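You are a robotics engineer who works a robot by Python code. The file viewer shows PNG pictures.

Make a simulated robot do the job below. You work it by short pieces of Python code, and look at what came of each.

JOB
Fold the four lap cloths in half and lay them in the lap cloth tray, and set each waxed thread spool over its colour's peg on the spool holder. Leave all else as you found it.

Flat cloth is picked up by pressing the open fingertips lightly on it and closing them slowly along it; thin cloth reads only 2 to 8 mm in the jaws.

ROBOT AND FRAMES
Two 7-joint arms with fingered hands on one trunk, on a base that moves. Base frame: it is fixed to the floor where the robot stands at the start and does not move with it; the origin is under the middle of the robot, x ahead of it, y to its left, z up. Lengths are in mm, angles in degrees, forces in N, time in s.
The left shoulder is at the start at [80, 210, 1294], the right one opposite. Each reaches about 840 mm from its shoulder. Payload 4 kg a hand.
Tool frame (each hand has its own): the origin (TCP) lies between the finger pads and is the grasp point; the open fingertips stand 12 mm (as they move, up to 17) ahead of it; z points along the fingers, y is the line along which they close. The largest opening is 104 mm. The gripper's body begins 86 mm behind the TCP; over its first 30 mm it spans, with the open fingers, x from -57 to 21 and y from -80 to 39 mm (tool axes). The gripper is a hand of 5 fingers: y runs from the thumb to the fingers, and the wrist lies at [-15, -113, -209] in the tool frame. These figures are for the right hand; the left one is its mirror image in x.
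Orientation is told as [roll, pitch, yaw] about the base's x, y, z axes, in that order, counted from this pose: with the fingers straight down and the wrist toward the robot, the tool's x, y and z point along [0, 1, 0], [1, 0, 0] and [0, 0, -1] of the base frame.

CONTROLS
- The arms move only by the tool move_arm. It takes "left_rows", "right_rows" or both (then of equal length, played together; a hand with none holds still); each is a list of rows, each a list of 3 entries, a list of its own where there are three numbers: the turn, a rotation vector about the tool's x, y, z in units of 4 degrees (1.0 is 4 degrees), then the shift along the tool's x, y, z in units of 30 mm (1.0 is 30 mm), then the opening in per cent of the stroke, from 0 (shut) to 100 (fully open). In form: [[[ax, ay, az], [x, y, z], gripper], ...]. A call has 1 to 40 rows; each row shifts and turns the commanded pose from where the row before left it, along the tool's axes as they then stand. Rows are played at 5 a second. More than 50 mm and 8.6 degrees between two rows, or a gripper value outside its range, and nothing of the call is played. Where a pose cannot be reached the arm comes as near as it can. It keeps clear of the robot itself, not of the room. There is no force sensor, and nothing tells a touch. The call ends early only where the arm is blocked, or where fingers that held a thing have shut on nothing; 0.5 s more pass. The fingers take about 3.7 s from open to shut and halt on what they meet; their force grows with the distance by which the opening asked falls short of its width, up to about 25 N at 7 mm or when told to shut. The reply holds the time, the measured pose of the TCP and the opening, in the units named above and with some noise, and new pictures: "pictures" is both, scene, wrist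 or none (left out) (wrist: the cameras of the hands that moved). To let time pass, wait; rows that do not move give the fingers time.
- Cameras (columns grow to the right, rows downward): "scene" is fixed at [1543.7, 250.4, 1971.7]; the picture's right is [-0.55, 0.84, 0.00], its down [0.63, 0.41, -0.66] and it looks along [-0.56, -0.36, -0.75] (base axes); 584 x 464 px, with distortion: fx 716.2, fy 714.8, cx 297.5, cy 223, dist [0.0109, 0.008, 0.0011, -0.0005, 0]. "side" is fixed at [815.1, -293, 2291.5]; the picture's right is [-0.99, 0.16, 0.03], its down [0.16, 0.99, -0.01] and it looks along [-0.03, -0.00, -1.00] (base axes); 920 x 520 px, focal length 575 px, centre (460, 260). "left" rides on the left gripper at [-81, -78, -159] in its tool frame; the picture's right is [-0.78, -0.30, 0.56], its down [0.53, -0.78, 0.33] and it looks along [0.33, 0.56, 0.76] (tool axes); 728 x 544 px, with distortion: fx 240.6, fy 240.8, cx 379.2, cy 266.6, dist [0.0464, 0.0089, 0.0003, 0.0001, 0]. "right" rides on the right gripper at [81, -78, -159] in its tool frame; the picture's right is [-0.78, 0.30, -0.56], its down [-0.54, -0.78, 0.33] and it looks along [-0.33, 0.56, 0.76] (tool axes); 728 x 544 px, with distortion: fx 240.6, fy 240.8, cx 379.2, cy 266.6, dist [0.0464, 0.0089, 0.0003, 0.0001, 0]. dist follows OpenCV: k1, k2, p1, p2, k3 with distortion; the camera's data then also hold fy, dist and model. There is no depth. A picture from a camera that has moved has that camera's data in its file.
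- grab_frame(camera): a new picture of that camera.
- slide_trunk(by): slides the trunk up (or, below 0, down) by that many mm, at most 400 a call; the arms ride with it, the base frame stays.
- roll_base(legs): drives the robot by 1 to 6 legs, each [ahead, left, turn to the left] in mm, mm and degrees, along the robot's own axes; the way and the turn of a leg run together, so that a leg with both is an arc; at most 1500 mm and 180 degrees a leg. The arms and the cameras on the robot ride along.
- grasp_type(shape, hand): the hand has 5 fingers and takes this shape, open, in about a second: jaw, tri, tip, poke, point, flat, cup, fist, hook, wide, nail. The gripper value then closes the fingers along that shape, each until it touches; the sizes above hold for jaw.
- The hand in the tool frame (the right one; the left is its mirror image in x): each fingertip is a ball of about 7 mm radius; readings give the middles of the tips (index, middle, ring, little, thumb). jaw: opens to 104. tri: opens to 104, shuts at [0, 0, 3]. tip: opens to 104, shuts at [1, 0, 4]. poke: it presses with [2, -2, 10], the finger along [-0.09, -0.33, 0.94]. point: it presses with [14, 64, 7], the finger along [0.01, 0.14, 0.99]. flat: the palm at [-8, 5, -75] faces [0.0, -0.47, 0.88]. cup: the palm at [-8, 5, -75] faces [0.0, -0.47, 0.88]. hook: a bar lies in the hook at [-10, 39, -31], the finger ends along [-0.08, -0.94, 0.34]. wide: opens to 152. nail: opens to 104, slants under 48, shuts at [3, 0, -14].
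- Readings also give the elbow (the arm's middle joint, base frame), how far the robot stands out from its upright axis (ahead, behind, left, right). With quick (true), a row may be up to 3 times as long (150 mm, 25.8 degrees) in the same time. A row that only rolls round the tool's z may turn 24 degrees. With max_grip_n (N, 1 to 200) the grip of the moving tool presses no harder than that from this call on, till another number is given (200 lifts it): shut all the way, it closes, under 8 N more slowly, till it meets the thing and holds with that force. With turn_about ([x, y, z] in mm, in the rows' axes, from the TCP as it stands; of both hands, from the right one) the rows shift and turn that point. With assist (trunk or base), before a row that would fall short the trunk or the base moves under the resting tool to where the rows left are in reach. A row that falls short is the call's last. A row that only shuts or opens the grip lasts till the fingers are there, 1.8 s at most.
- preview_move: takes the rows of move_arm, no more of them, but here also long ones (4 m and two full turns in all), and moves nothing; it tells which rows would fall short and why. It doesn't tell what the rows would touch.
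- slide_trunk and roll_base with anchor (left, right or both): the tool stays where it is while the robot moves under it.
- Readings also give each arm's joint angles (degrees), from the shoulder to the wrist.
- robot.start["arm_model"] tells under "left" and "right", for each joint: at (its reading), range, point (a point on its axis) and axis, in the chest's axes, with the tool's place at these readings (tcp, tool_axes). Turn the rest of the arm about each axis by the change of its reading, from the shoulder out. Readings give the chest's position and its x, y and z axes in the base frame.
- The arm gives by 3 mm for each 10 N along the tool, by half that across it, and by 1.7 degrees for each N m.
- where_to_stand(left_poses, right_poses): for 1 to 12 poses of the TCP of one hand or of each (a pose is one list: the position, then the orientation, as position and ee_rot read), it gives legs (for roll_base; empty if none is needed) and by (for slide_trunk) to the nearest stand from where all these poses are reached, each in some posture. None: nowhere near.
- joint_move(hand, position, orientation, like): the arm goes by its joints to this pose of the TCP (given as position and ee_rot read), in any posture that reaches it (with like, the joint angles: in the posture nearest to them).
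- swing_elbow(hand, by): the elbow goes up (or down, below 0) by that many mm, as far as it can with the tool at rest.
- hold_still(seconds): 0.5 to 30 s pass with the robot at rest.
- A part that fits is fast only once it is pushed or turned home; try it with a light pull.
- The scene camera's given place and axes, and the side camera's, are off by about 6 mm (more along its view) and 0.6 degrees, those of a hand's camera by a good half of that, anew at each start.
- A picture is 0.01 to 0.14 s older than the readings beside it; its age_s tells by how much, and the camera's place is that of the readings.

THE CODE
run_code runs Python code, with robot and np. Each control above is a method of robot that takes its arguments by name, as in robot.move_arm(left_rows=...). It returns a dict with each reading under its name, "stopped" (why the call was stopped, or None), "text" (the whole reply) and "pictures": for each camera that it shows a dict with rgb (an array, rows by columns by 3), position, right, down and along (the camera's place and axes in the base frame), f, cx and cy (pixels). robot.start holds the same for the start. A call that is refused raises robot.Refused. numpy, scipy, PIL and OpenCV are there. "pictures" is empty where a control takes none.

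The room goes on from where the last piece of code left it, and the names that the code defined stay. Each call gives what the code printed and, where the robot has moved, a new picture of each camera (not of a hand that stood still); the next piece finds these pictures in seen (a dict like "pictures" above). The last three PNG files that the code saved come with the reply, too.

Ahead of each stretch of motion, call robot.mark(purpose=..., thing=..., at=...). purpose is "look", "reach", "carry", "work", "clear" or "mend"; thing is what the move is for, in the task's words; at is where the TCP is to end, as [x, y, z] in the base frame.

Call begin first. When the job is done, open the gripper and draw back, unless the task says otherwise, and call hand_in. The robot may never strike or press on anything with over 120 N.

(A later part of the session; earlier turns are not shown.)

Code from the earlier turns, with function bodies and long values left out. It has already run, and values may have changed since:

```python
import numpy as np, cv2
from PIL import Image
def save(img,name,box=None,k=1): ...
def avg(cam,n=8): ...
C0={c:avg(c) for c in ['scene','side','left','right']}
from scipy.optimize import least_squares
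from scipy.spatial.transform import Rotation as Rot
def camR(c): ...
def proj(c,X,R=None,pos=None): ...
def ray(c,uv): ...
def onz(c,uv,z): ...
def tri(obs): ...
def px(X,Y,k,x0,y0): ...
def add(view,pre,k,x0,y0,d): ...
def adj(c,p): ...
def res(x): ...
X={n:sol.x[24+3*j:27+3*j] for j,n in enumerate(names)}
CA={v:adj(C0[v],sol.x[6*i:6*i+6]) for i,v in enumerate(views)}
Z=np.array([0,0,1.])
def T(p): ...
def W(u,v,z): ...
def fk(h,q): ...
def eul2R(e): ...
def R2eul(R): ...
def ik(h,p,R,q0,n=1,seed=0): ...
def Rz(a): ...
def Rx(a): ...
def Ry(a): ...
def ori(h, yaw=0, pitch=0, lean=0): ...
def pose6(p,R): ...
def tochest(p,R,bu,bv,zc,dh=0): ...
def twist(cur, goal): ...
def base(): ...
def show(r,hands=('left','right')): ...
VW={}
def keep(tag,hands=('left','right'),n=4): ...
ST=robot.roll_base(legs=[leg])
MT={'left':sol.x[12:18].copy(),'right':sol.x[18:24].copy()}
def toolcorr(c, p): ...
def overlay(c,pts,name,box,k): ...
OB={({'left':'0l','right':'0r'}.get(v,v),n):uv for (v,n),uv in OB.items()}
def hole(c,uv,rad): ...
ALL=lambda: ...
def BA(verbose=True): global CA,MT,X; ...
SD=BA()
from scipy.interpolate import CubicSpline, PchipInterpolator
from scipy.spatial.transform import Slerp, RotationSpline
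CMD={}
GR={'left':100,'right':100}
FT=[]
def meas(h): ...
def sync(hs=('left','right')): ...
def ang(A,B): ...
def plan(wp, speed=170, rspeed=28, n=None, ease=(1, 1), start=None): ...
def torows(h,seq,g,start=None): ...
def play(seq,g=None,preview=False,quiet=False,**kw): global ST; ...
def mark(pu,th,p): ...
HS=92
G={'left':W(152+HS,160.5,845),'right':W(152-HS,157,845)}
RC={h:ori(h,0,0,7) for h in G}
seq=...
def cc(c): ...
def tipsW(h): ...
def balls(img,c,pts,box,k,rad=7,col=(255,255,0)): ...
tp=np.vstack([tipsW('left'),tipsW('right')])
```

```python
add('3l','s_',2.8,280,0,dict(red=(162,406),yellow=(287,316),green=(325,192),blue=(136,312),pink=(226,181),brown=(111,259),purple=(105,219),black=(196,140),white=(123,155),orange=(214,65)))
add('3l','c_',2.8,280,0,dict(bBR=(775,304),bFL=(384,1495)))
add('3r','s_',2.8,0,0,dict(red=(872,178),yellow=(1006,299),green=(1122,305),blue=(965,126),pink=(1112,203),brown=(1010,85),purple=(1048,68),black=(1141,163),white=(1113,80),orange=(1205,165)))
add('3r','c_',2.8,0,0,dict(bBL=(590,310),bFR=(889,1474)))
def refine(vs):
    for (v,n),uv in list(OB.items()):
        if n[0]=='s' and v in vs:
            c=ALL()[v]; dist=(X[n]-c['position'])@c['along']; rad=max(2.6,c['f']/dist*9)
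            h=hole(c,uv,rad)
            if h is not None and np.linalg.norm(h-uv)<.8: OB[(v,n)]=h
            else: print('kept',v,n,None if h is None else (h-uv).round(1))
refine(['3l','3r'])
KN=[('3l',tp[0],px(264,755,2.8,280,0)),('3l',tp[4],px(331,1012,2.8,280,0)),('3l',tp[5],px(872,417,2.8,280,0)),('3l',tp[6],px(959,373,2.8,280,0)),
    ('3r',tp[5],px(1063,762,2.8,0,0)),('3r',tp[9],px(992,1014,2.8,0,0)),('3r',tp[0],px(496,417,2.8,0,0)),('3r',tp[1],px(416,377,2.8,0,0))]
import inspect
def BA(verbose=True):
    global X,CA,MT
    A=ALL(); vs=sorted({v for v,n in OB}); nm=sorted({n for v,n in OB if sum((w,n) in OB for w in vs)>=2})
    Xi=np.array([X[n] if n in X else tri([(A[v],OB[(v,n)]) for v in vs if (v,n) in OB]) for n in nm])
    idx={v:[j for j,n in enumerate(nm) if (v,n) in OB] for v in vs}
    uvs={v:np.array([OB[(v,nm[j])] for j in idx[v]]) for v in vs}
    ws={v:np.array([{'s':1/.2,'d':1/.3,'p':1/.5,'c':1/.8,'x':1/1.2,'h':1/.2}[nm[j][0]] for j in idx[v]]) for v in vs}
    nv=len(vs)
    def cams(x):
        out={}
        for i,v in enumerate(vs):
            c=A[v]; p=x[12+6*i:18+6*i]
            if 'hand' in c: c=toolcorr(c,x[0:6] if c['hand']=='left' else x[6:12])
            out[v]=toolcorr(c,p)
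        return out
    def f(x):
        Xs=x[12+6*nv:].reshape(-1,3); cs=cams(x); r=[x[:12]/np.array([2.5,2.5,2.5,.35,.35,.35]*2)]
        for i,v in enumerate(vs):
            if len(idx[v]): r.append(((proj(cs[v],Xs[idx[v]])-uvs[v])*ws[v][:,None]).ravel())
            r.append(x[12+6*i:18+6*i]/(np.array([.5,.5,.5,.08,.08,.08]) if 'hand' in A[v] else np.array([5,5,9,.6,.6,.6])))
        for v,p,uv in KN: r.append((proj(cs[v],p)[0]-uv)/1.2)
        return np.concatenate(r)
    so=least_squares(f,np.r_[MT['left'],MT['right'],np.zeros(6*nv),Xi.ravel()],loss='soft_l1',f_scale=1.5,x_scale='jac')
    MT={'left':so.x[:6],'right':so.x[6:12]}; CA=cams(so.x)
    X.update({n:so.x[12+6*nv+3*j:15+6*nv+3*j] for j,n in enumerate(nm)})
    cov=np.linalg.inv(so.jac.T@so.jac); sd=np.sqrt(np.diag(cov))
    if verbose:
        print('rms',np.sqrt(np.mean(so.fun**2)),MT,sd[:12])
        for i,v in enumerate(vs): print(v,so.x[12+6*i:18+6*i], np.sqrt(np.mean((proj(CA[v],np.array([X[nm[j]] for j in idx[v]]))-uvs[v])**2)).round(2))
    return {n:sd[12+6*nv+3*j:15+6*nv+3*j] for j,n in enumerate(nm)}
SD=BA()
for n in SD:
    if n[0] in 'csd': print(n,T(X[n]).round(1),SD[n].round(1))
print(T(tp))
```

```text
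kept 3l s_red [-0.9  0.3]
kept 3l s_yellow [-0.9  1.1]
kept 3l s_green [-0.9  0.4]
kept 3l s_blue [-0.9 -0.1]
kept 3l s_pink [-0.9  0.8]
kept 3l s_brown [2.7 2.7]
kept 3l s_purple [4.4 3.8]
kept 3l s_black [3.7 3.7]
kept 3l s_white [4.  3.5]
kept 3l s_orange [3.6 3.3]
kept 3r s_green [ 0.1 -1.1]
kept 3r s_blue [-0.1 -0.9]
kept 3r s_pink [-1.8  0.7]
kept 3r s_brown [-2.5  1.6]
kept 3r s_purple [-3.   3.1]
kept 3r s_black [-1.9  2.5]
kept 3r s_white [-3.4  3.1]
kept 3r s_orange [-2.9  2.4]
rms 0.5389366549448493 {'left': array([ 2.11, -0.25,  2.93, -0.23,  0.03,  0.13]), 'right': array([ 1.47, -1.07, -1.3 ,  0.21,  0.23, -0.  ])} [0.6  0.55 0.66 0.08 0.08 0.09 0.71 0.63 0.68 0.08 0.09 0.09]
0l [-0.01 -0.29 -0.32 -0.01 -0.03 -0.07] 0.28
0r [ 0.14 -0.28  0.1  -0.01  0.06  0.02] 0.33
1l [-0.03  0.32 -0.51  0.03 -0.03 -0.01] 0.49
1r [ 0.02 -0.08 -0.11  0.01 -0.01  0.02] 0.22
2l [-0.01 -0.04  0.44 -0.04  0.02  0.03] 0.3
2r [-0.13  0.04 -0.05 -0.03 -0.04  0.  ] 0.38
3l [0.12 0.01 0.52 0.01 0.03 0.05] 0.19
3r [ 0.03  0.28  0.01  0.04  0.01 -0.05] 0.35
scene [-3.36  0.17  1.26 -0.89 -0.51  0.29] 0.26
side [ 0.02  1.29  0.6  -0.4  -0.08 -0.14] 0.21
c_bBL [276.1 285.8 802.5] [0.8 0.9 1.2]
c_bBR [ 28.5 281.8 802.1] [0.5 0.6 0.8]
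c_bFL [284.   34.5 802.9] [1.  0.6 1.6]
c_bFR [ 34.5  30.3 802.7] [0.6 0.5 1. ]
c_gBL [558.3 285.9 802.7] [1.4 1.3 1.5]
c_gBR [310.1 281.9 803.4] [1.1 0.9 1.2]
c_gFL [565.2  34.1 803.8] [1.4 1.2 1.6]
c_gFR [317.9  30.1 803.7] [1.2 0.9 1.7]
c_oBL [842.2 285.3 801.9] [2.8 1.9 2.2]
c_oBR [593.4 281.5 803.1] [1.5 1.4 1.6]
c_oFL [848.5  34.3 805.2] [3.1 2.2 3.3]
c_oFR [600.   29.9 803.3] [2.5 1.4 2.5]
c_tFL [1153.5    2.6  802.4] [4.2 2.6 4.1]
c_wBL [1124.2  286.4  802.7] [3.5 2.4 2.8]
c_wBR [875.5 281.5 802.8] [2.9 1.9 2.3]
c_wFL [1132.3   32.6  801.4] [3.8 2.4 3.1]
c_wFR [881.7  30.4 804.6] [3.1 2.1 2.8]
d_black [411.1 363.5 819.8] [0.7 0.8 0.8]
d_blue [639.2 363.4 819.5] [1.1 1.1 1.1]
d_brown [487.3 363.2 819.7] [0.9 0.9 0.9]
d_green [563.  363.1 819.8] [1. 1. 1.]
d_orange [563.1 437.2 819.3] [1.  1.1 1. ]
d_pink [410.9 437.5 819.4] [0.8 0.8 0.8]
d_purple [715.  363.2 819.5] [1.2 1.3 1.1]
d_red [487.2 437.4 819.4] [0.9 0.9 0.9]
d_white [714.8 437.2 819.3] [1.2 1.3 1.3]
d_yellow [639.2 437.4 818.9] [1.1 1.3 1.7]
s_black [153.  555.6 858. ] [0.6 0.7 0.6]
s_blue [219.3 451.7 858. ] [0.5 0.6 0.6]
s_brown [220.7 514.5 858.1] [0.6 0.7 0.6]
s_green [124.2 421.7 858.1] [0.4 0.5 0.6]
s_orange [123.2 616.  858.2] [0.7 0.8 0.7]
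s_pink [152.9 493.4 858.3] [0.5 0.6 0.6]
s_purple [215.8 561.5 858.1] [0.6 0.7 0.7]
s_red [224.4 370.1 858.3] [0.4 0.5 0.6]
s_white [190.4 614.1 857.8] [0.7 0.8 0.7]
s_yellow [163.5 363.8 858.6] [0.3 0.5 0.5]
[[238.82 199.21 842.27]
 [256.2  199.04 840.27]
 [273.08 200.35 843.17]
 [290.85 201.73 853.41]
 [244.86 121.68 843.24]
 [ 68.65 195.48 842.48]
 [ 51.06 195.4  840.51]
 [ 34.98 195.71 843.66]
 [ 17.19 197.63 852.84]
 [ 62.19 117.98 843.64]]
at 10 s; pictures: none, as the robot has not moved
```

```python
sync()
RC={h:ori(h,0,1.5,6.5) for h in G}
G={'left':W(153+HS,161,811),'right':W(153-HS,157.5,811)}
seq=plan({h:[(G[h],RC[h])] for h in G},speed=45)
play(seq,60)
for h in G: print(T(tipsW(h)).round(1))
```

```text
t 11.5 stopped None base [804.1, 385.7, -100.3] [ 210. -297.] chest z 1293.6
left [244.8 160.1 813.3] rpy [-6.9 -1.5 -0.2] open 63.1 q [-65.   2.  39.  89. -15. -54.  33.] elbow [ 419. -227.  993.]
right [ 61.3 157.3 813.1] rpy [ 6.7 -1.4  0.1] open 63.0 q [  6.  -4. -12.  94.   2. -51.   6.] elbow [  -1. -261.  996.]
  err left [-0.2 -0.9  2.3] 0.47 tips [[-6.7, 38.5, 4.7], [10.8, 38.4, 4.6], [27.2, 39.8, -0.3], [43.6, 41.3, -12.6], [-0.5, -39.0, 2.7]]
  err right [ 0.3 -0.2  2.1] 0.23 tips [[6.4, 38.5, 4.3], [-11.3, 38.4, 4.2], [-26.9, 38.7, -0.8], [-43.5, 40.6, -12.0], [0.2, -39.0, 2.4]]
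[[237.4 198.7 810.4]
 [254.8 198.7 808.4]
 [271.6 200.1 811.4]
 [289.4 201.4 821.6]
 [244.1 121.2 809.7]]
[[ 68.2 195.8 810.5]
 [ 50.6 195.8 808.6]
 [ 34.5 196.  811.7]
 [ 16.7 197.7 820.9]
 [ 61.7 118.3 809.8]]
at 12 s; pictures: scene, right, left, side
```

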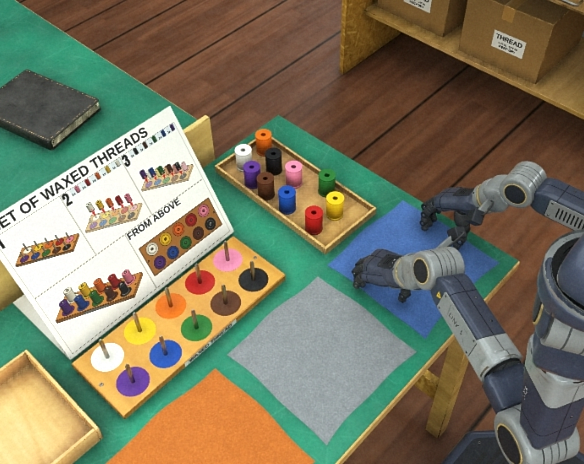

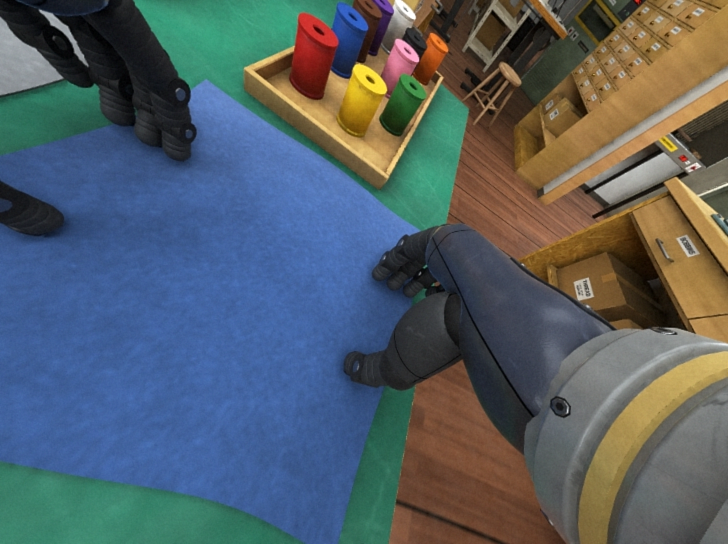

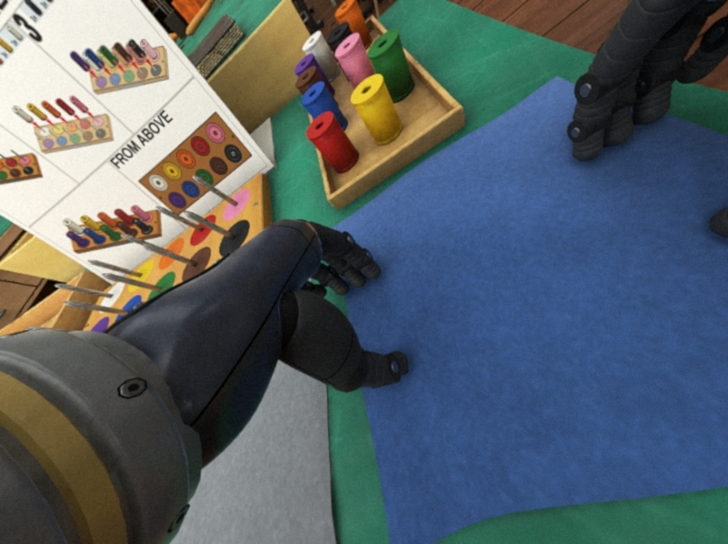

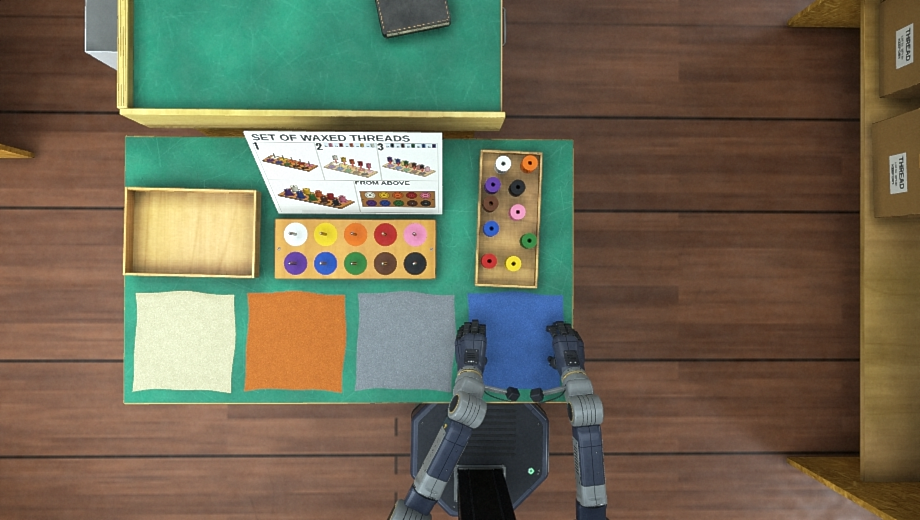

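```python
mark('work','blue lap cloth',G['left'])
n=15
seq=plan({h:[(G[h]-0.7*Z,RC[h])] for h in G},n=n)
play(seq,np.r_[np.linspace(56,0,13),0,0])
```

```text
t 13.1 stopped stopped in row 1 (right hand): the held thing left the tool; the commanded pose is now the measured one base [804.1, 385.8, -100.3] [ 210. -297.] chest z 1293.3
left [244.2 161.1 813.1] rpy [-6.9 -1.6 -0.2] open 61.8 q [-65.   2.  39.  89. -15. -54.  33.] elbow [ 418. -227.  993.]
right [ 61.2 158.3 813.5] rpy [ 6.7 -1.6 -0. ] open 62.9 q [  6.  -4. -12.  94.   2. -51.   6.] elbow [  -1. -261.  996.]
  err left [-0.8  0.1  2.8] 0.48 tips [[-6.6, 36.3, 4.4], [11.4, 37.9, 4.6], [27.5, 36.5, 0.0], [42.8, 38.9, -12.8], [-0.1, -39.9, 3.8]]
  err right [0.2 0.8 3.2] 0.23 tips [[6.0, 36.0, 4.3], [-11.4, 36.7, 3.9], [-27.2, 37.6, 0.1], [-42.8, 38.5, -11.6], [0.4, -42.4, 2.6]]
STOPPED clock: 13.1
left_position: [762.4, -71.5, 813.1]
left_ee_rot: [-6.9, -1.6, -99.7]
left_opening: 61.8
left_shape: jaw
left_fingertips: [[-6.6, 36.3, 4.4], [11.4, 37.9, 4.6], [27.5, 36.5, 0.0], [42.8, 38.9, -12.8], [-0.1, -39.9, 3.8]]
left_joint angles: [-64.9, 1.6, 39.1, 89.4, -14.7, -53.5, 33.0]
left_elbow: [998.0, 283.0, 993.0]
right_position: [582.3, -38.6, 813.5]
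right_ee_rot: [6.7, -1.6, -99.5
Traceback (most recent call last):
  File "code15", line 5, in <module>
    play(seq,np.r_[np.linspace(56,0,13),0,0])
    ~~~~^^^^^^^^^^^^^^^^^^^^^^^^^^^^^^^^^^^^^
  File "code11", line 54, in play
    if ST['stopped']: print('STOPPED',ST['text'][:400]); raise RuntimeError('stopped')
                                                         ^^^^^^^^^^^^^^^^^^^^^^^^^^^^^
RuntimeError: stopped
at 13 s; pictures: scene, side
```

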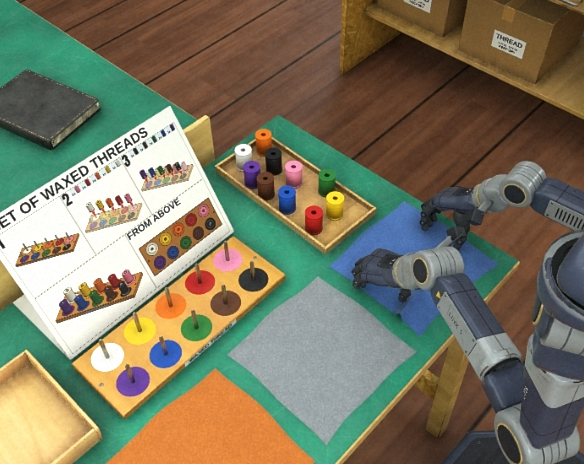

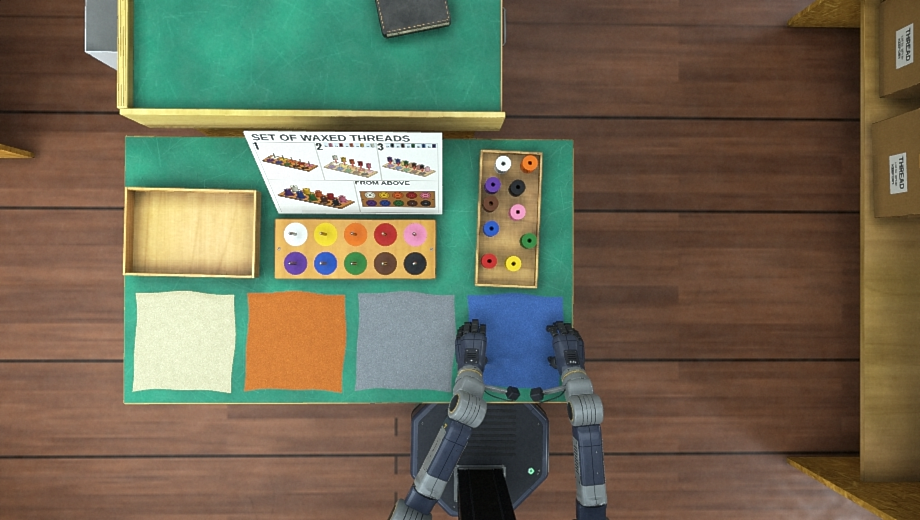

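```python
print(ST['text'])
a=avg('left',2); b=avg('right',2)
save(a['rgb'],'a.png',None,1.8); save(b['rgb'],'b.png',None,1.8)
save(avg('scene',3)['rgb'],'c.png',(310,160,530,350),5)
```

```text
clock: 13.1
left_position: [762.4, -71.5, 813.1]
left_ee_rot: [-6.9, -1.6, -99.7]
left_opening: 61.8
left_shape: jaw
left_fingertips: [[-6.6, 36.3, 4.4], [11.4, 37.9, 4.6], [27.5, 36.5, 0.0], [42.8, 38.9, -12.8], [-0.1, -39.9, 3.8]]
left_joint angles: [-64.9, 1.6, 39.1, 89.4, -14.7, -53.5, 33.0]
left_elbow: [998.0, 283.0, 993.0]
right_position: [582.3, -38.6, 813.5]
right_ee_rot: [6.7, -1.6, -99.5]
right_opening: 62.9
right_shape: jaw
right_fingertips: [[6.0, 36.0, 4.3], [-11.4, 36.7, 3.9], [-27.2, 37.6, 0.1], [-42.8, 38.5, -11.6], [0.4, -42.4, 2.6]]
right_joint angles: [6.4, -4.4, -11.8, 94.5, 2.3, -51.2, 5.6]
right_elbow: [590.0, 385.0, 996.0]
left joints allow a turn about the tool's z of: [190.0, -160.0]
right joints allow a turn about the tool's z of: [170.0, -190.0]
trunk travel left (down, up): [-669.0, 171.0]
robot x, y, heading: [804.1, 385.8, -100.3]
stands out: [520.0, 270.0, 300.0, 280.0]
chest position: [801.8, 383.5, 1293.3]
chest axes: [[-0.1775, -0.9841, -0.0013], [0.9841, -0.1775, 0.0002], [-0.0004, -0.0012, 1.0]]
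stopped in row 1 (right hand): the held thing left the tool; the commanded pose is now the measured one
at 13 s; pictures: a.png, b.png, c.png
```

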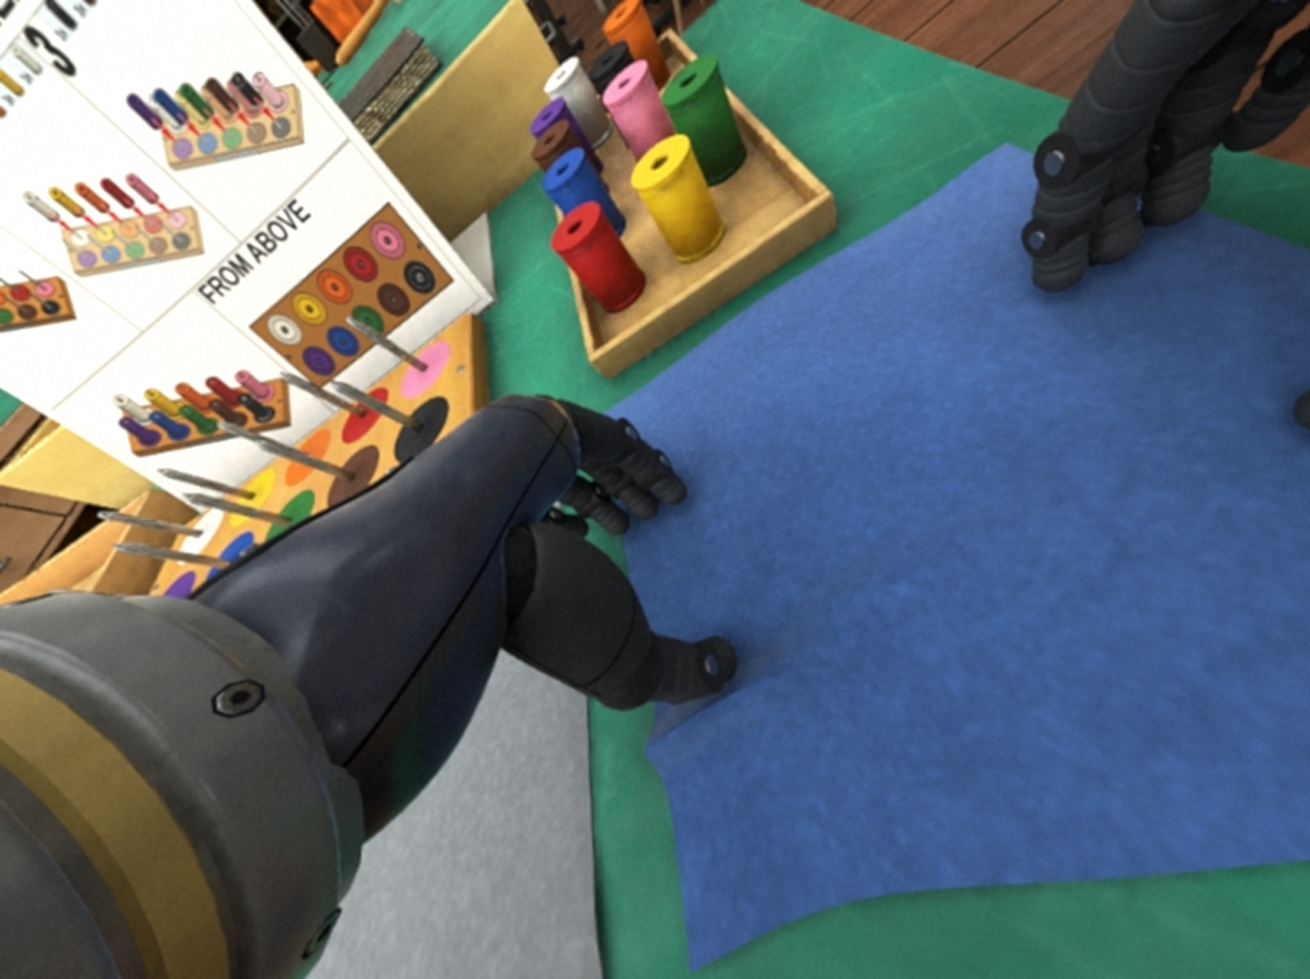

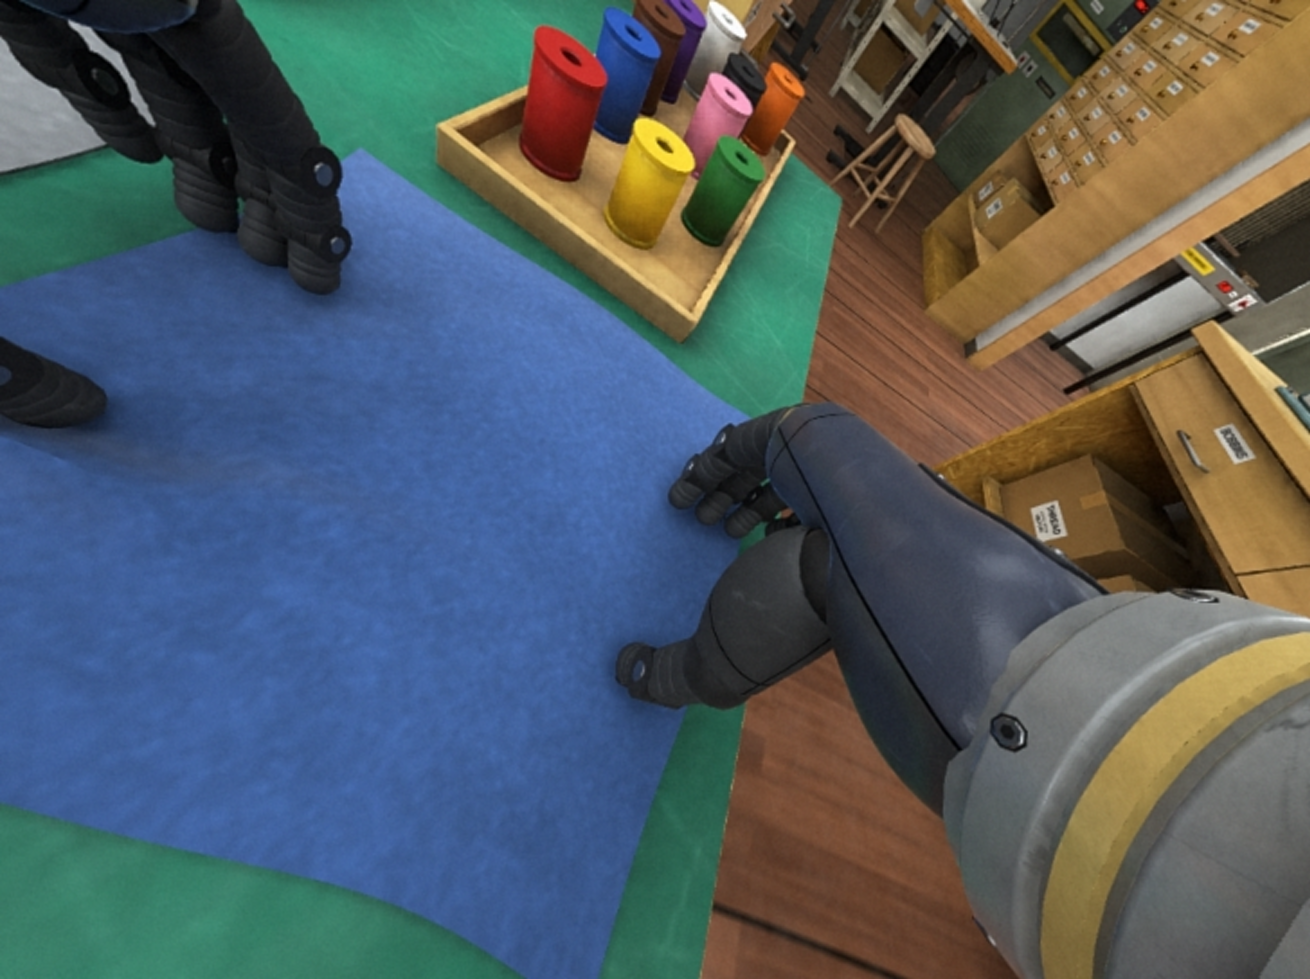

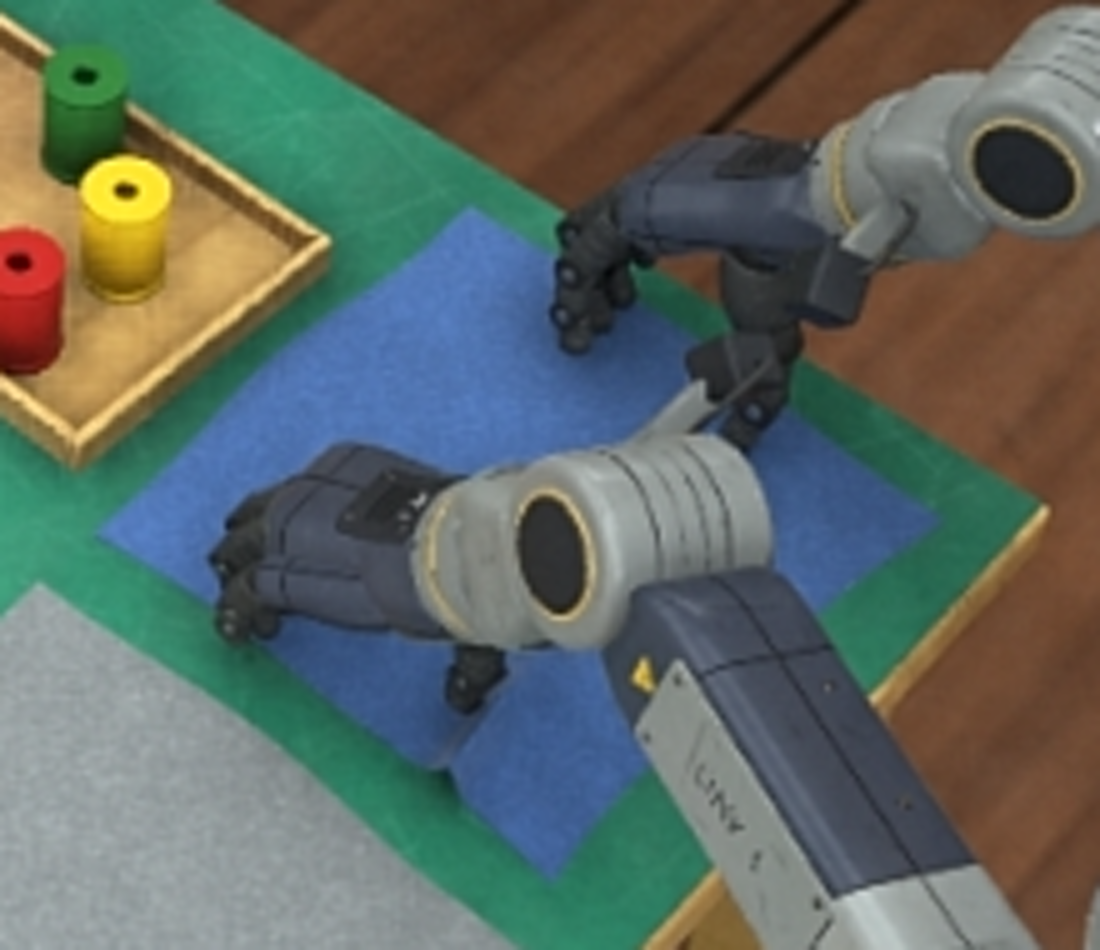

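```python
sync()
n=14
seq={h:[(CMD[h][0]-Z*2.2*min(1,(i+1)/2),CMD[h][1]) for i in range(n)] for h in G}
play(seq,0)
```

```text
t 16.5 stopped None base [804.1, 385.7, -100.3] [ 210. -297.] chest z 1293.5
left [244.1 161.  813.4] rpy [-6.9 -1.6 -0.2] open 56.8 q [-65.   2.  39.  89. -15. -54.  33.] elbow [ 418. -227.  993.]
right [ 61.  160.2 813.4] rpy [ 6.7 -1.7 -0. ] open 56.8 q [  6.  -4. -12.  94.   2. -51.   6.] elbow [  -2. -259.  996.]
  err left [-0.1 -0.2  2.5] 0.0 tips [[-6.6, 36.3, 4.4], [10.9, 36.3, 3.7], [27.5, 36.5, 0.0], [42.8, 38.9, -12.8], [0.4, -35.5, 3.5]]
  err right [-0.2  1.9  2.1] 0.1 tips [[6.0, 36.0, 4.3], [-12.3, 35.9, 4.0], [-27.2, 37.6, 0.1], [-42.8, 38.5, -11.6], [0.1, -34.8, 3.3]]
at 16 s; pictures: scene, right, left, side
```

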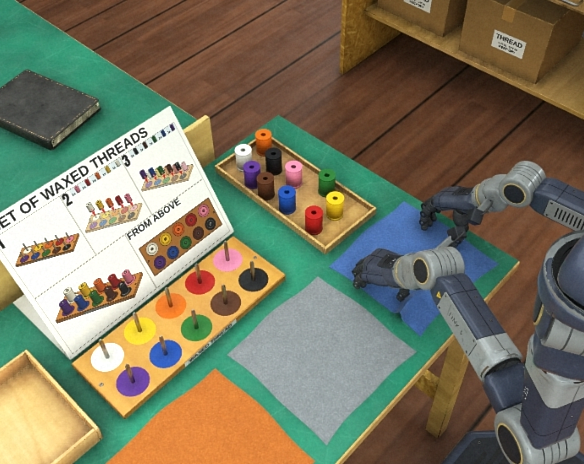

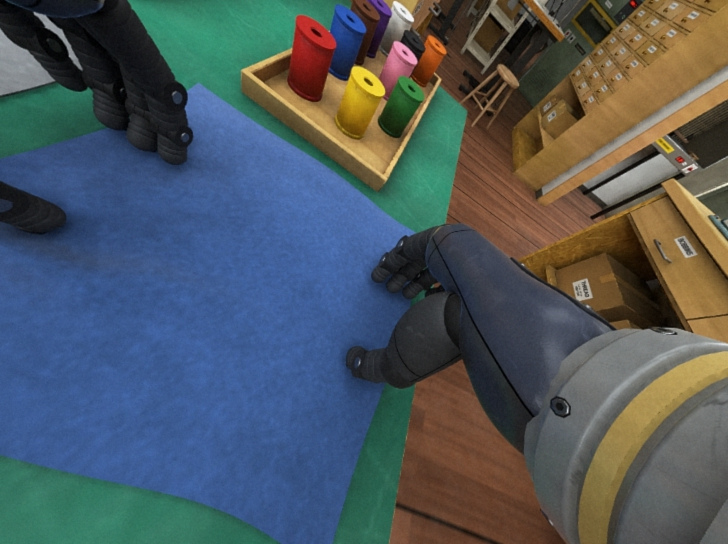

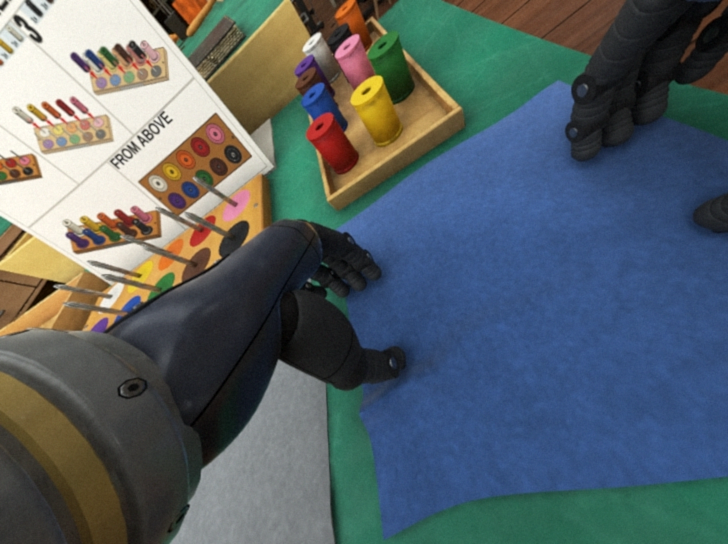

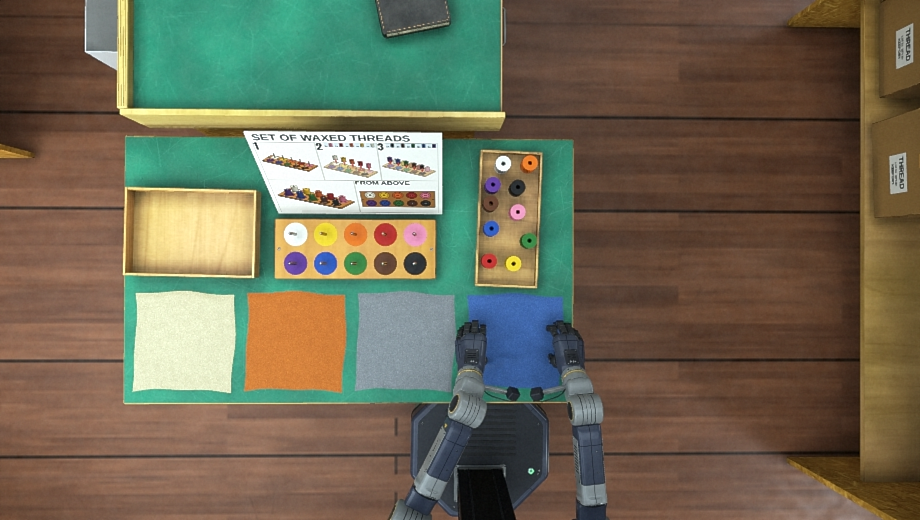

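```python
def tipz(h): return T(tipsW(h))[:,2].round(1)
for dz in (1.2,0.6,0.5):
    seq={h:[(CMD[h][0]+Z*dz,CMD[h][1])]*3 for h in G}
    play(seq,0,quiet=True)
    print(ST['clock'],[(h,round(CMD[h][0][2],1),ST[h+'_position'][2],ST[h+'_opening'],tipz(h)) for h in G])
    if min(ST['left_opening'],ST['right_opening'])<53: break
print(ST['left_fingertips'],ST['right_fingertips'])
```

```text
17.6 [('left', np.float64(812.1), 813.2, 57.8, array([810.6, 808.5, 810.9, 821.8, 808.9])), ('right', np.float64(812.5), 813.2, 60.0, array([810.6, 809.5, 811. , 820.9, 809. ]))]
18.5 [('left', np.float64(812.7), 813.3, 59.0, array([810.7, 809.1, 811. , 821.9, 809.4])), ('right', np.float64(813.1), 813.3, 57.4, array([810.7, 809.7, 811.1, 821. , 809.7]))]
19.5 [('left', np.float64(813.2), 813.3, 59.4, array([810.7, 809.5, 811. , 821.9, 809.4])), ('right', np.float64(813.6), 813.4, 56.9, array([810.8, 808.9, 811.2, 821. , 809.8]))]
[[-6.6, 36.3, 4.4], [10.1, 36.4, 3.6], [27.5, 36.5, 0.0], [42.8, 38.9, -12.8], [-0.2, -38.3, 2.9]] [[6.0, 36.0, 4.3], [-10.7, 34.7, 4.3], [-27.2, 37.6, 0.1], [-42.8, 38.5, -11.6], [0.7, -36.1, 2.7]]
at 20 s; pictures: scene, side
```

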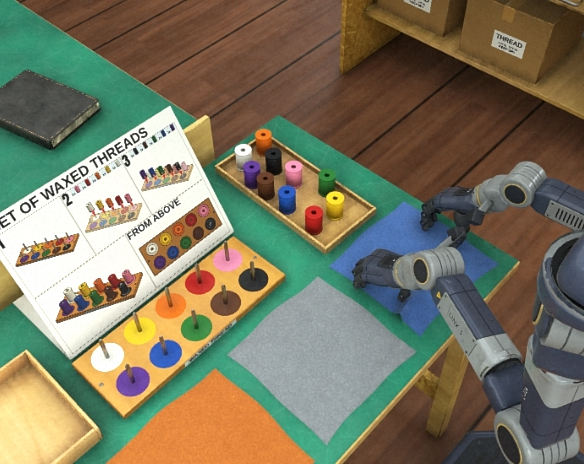

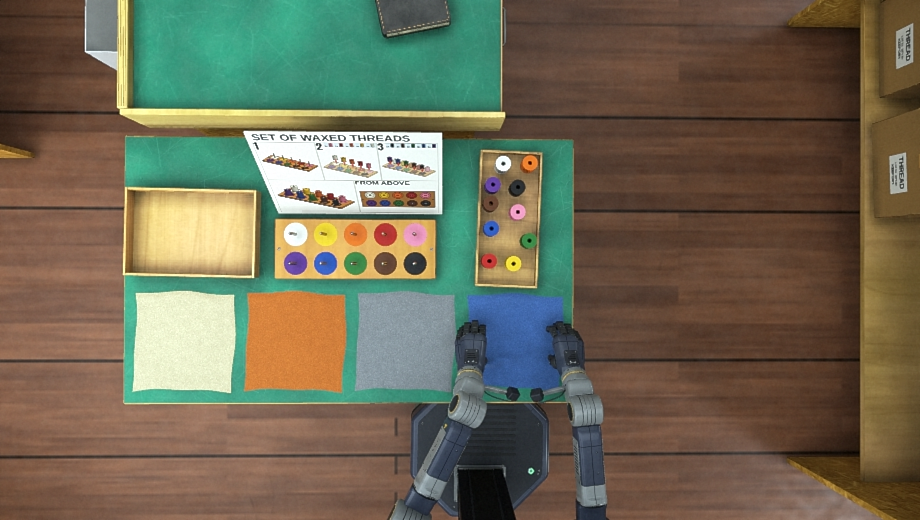

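```python
for dz in (0.5,0.5,0.5):
    seq={h:[(CMD[h][0]+Z*dz,CMD[h][1])]*1 for h in G}
    play(seq,0,quiet=True)
    print(ST['clock'])
    for h in G: print(' ',h,round(CMD[h][0][2],1),ST[h+'_position'][2],ST[h+'_opening'],tipz(h),np.array(ST[h+'_fingertips'])[:,1])
    if min(ST['left_opening'],ST['right_opening'])<53: break
```

```text
20.5
  left 813.7 813.6 58.2 [811.  809.  811.4 822.3 809.6] [ 36.3  36.5  36.5  38.9 -36.5]
  right 814.1 813.6 58.7 [811.  809.4 811.3 821.1 810. ] [ 36.   36.   37.6  38.5 -38.2]
21.0
  left 814.2 814.3 58.2 [811.7 809.7 812.  822.9 810.3] [ 36.3  36.5  36.5  38.9 -36.5]
  right 814.6 813.7 58.4 [811.1 809.5 811.4 821.2 808.3] [ 36.   36.   37.6  38.5 -37.6]
21.7
  left 814.7 814.2 58.2 [811.6 809.6 811.9 822.8 810.2] [ 36.3  36.5  36.5  38.9 -36.5]
  right 815.1 814.6 58.4 [812.  810.4 812.3 822.1 809.2] [ 36.   36.   37.6  38.5 -37.6]
at 22 s; pictures: scene, side
```

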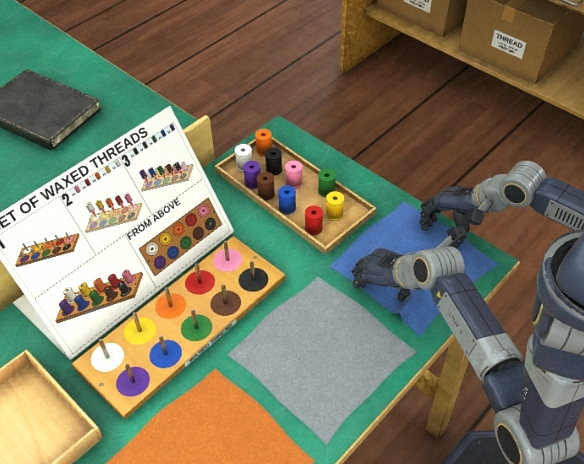

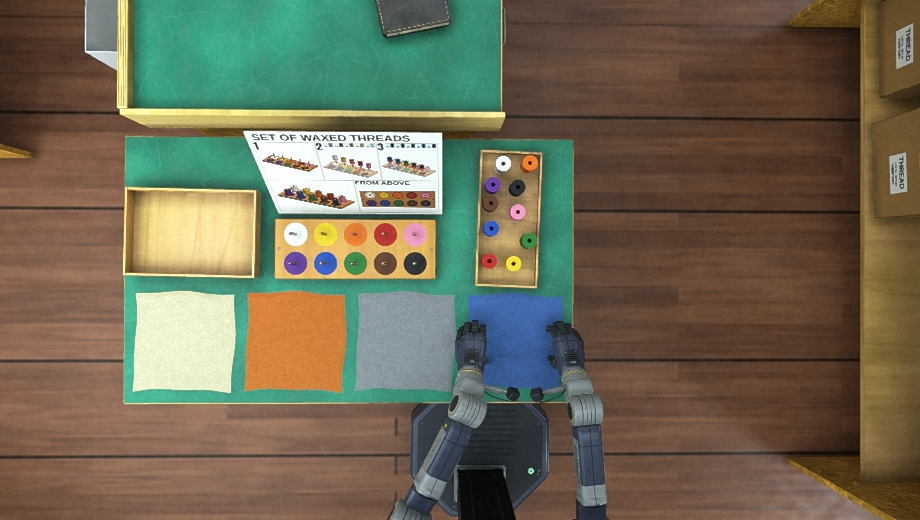

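```python
seq={h:[CMD[h]]*2 for h in G}
play(seq,42,quiet=True)
print(ST['clock'])
for h in G: print(' ',h,round(CMD[h][0][2],1),ST[h+'_position'][2],ST[h+'_opening'],tipz(h),np.array(ST[h+'_fingertips'])[:,1])
a=avg('left',2); b=avg('right',2)
save(a['rgb'],'a.png',None,1.8); save(b['rgb'],'b.png',None,1.8)
```

```text
25.2
  left 814.7 814.2 44.3 [811.7 810.3 811.7 822.4 811.1] [ 28.9  28.2  29.7  32.2 -28.5]
  right 815.1 814.7 44.2 [812.2 810.8 812.3 822.5 811.3] [ 29.3  29.8  29.2  32.  -29.2]
at 25 s; pictures: scene, right, left, side, a.png, b.png
```

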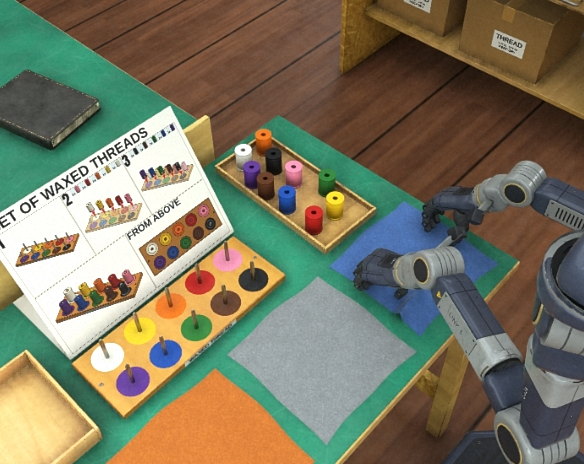

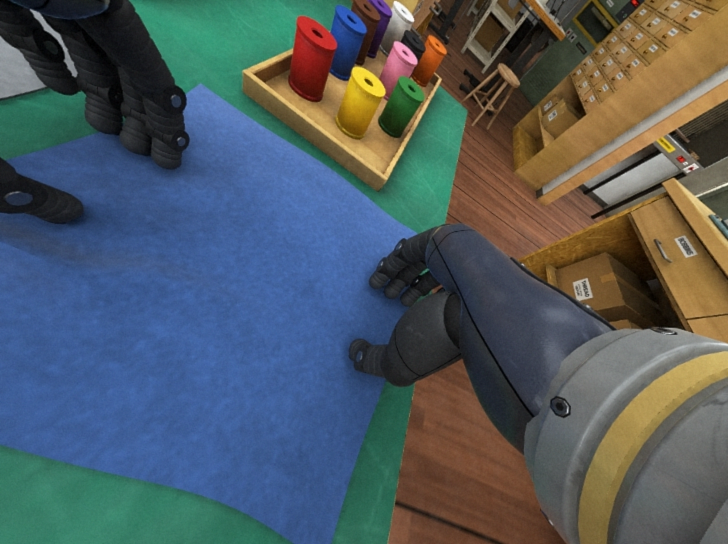

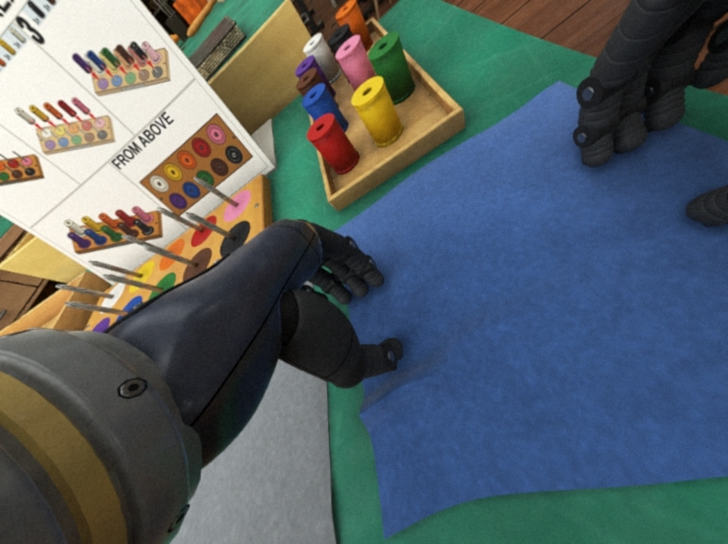

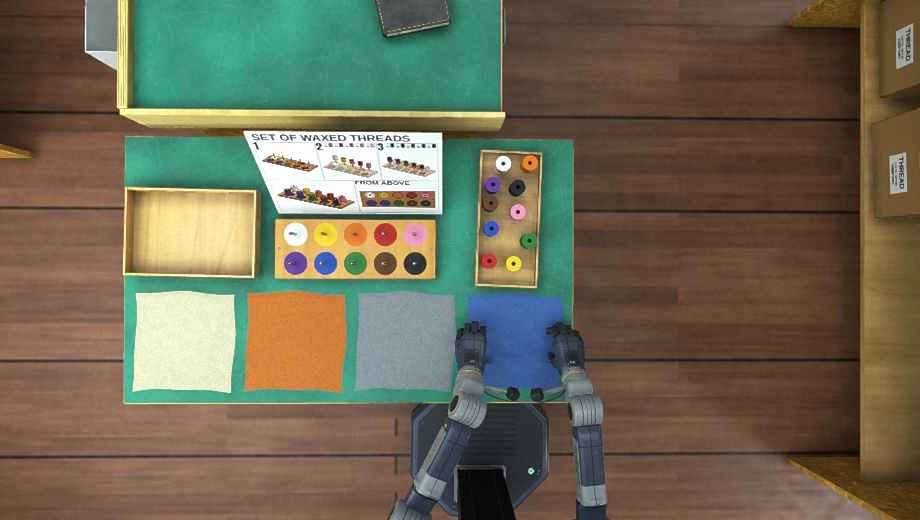

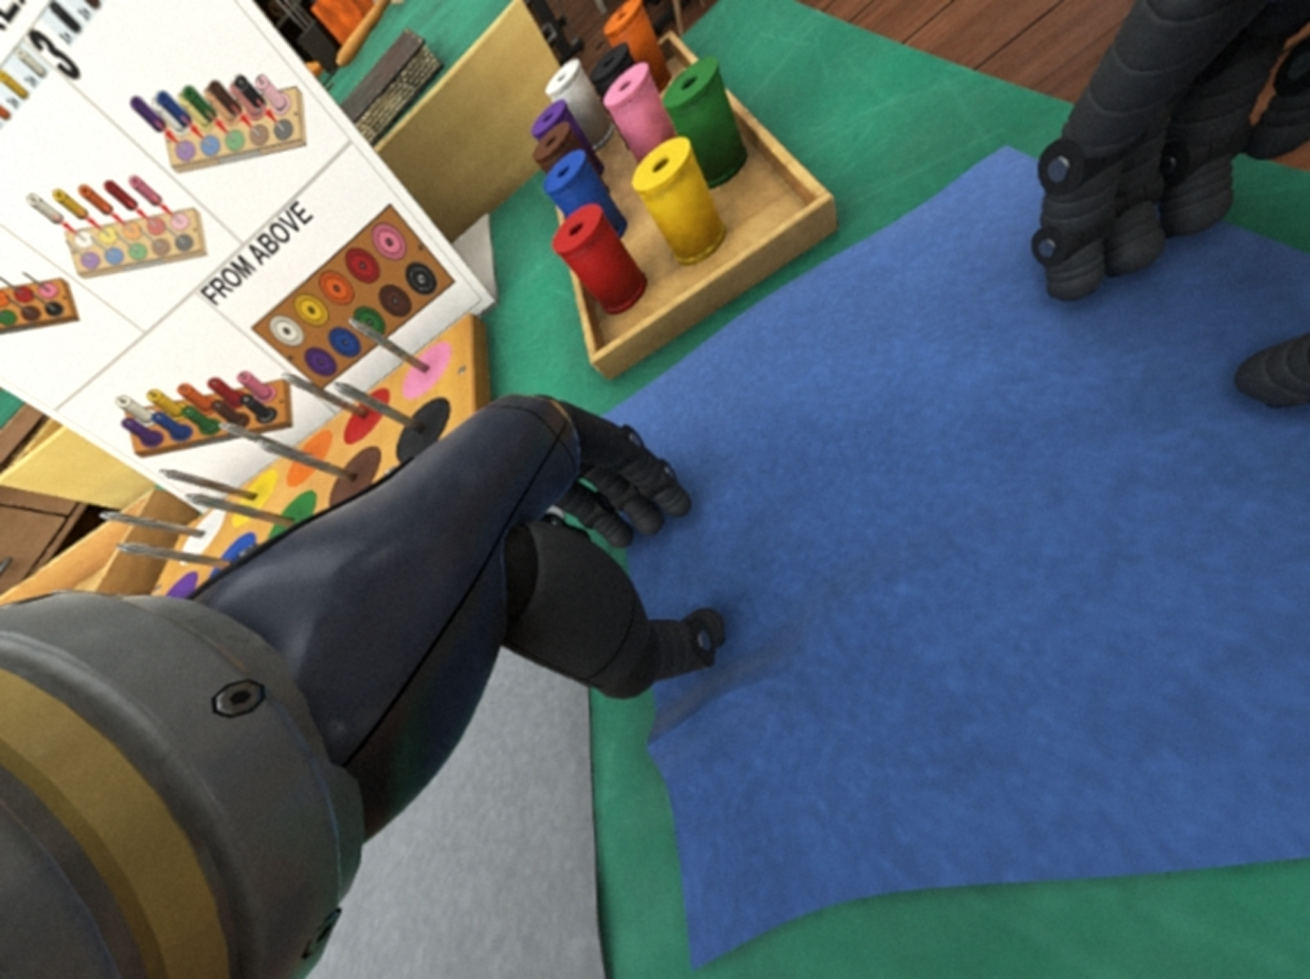

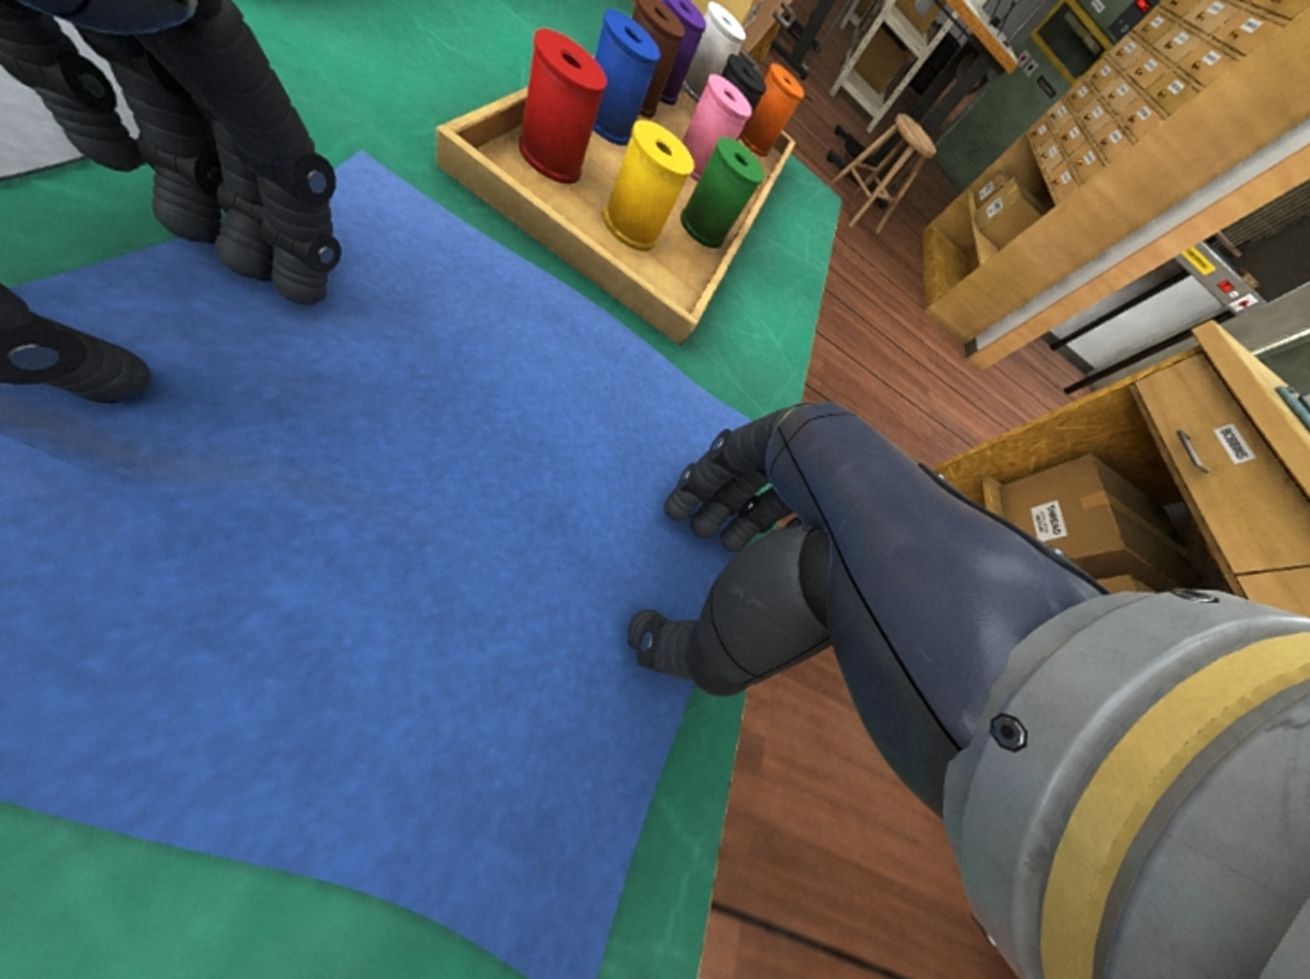

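```python
def rep():
    print(ST['clock'],ST['stopped'])
    for h in G: print(' ',h,round(CMD[h][0][2],1),ST[h+'_position'][2],ST[h+'_opening'],tipz(h),np.array(ST[h+'_fingertips'])[:,1])
def atz(h,z): p=CMD[h][0].copy(); p[2]=z; return (p,CMD[h][1])
seq={'left':[atz('left',812.8)]*1+[atz('left',812.8-.05*i) for i in range(1,6)],'right':[atz('right',813.2)]*1+[atz('right',813.2-.05*i) for i in range(1,6)]}
try: play(seq,[42,38,34,30,26,22],quiet=True)
except RuntimeError: sync()
rep()
```

```text
t 28.0 stopped stopped in row 6 (right hand): the held thing left the tool; the commanded pose is now the measured one base [804.1, 385.7, -100.3] [ 210. -297.] chest z 1293.4
left [244.1 160.4 812.8] rpy [-6.9 -1.6 -0.2] open 20.0 q [-65.   1.  39.  89. -15. -54.  33.] elbow [ 420. -228.  993.]
right [ 61.  158.5 813.3] rpy [ 6.7 -1.6 -0. ] open 20.6 q [  6.  -4. -12.  94.   2. -51.   6.] elbow [  -1. -261.  996.]
  err left [-0.1 -0.8  0.2] 0.0 tips [[-6.2, 15.1, 3.4], [10.5, 16.7, 2.8], [26.5, 14.1, -0.6], [42.8, 15.8, -12.1], [-1.3, -9.4, 1.1]]
  err right [-0.2  0.2  0.3] 0.0 tips [[5.6, 18.0, 4.1], [-11.0, 16.5, 4.0], [-26.6, 19.0, -0.5], [-42.7, 19.7, -12.7], [0.0, -17.9, 2.5]]
STOPPED clock: 28.0
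left_position: [762.4, -70.7, 812.8]
left_ee_rot: [-6.9, -1.6, -99.7]
left_opening: 20.0
left_shape: jaw
left_fingertips: [[-6.2, 15.1, 3.4], [10.5, 16.7, 2.8], [26.5, 14.1, -0.6], [42.8, 15.8, -12.1], [-1.3, -9.4, 1.1]]
left_joint angles: [-65.0, 1.4, 38.9, 89.4, -14.9, -53.5, 33.4]
left_elbow: [1000.0, 283.0, 993.0]
right_position: [582.1, -38.8, 813.3]
right_ee_rot: [6.7, -1.6, -99.
28.0 stopped in row 6 (right hand): the held thing left the tool; the commanded pose is now the measured one
  left 812.8 812.8 20.0 [810.6 809.2 810.6 820.1 811.6] [15.1 16.7 14.1 15.8 -9.4]
  right 813.3 813.3 20.6 [810.4 808.5 811.2 821.5 810.3] [ 18.   16.5  19.   19.7 -17.9]
at 28 s; pictures: scene, right, left, side
```

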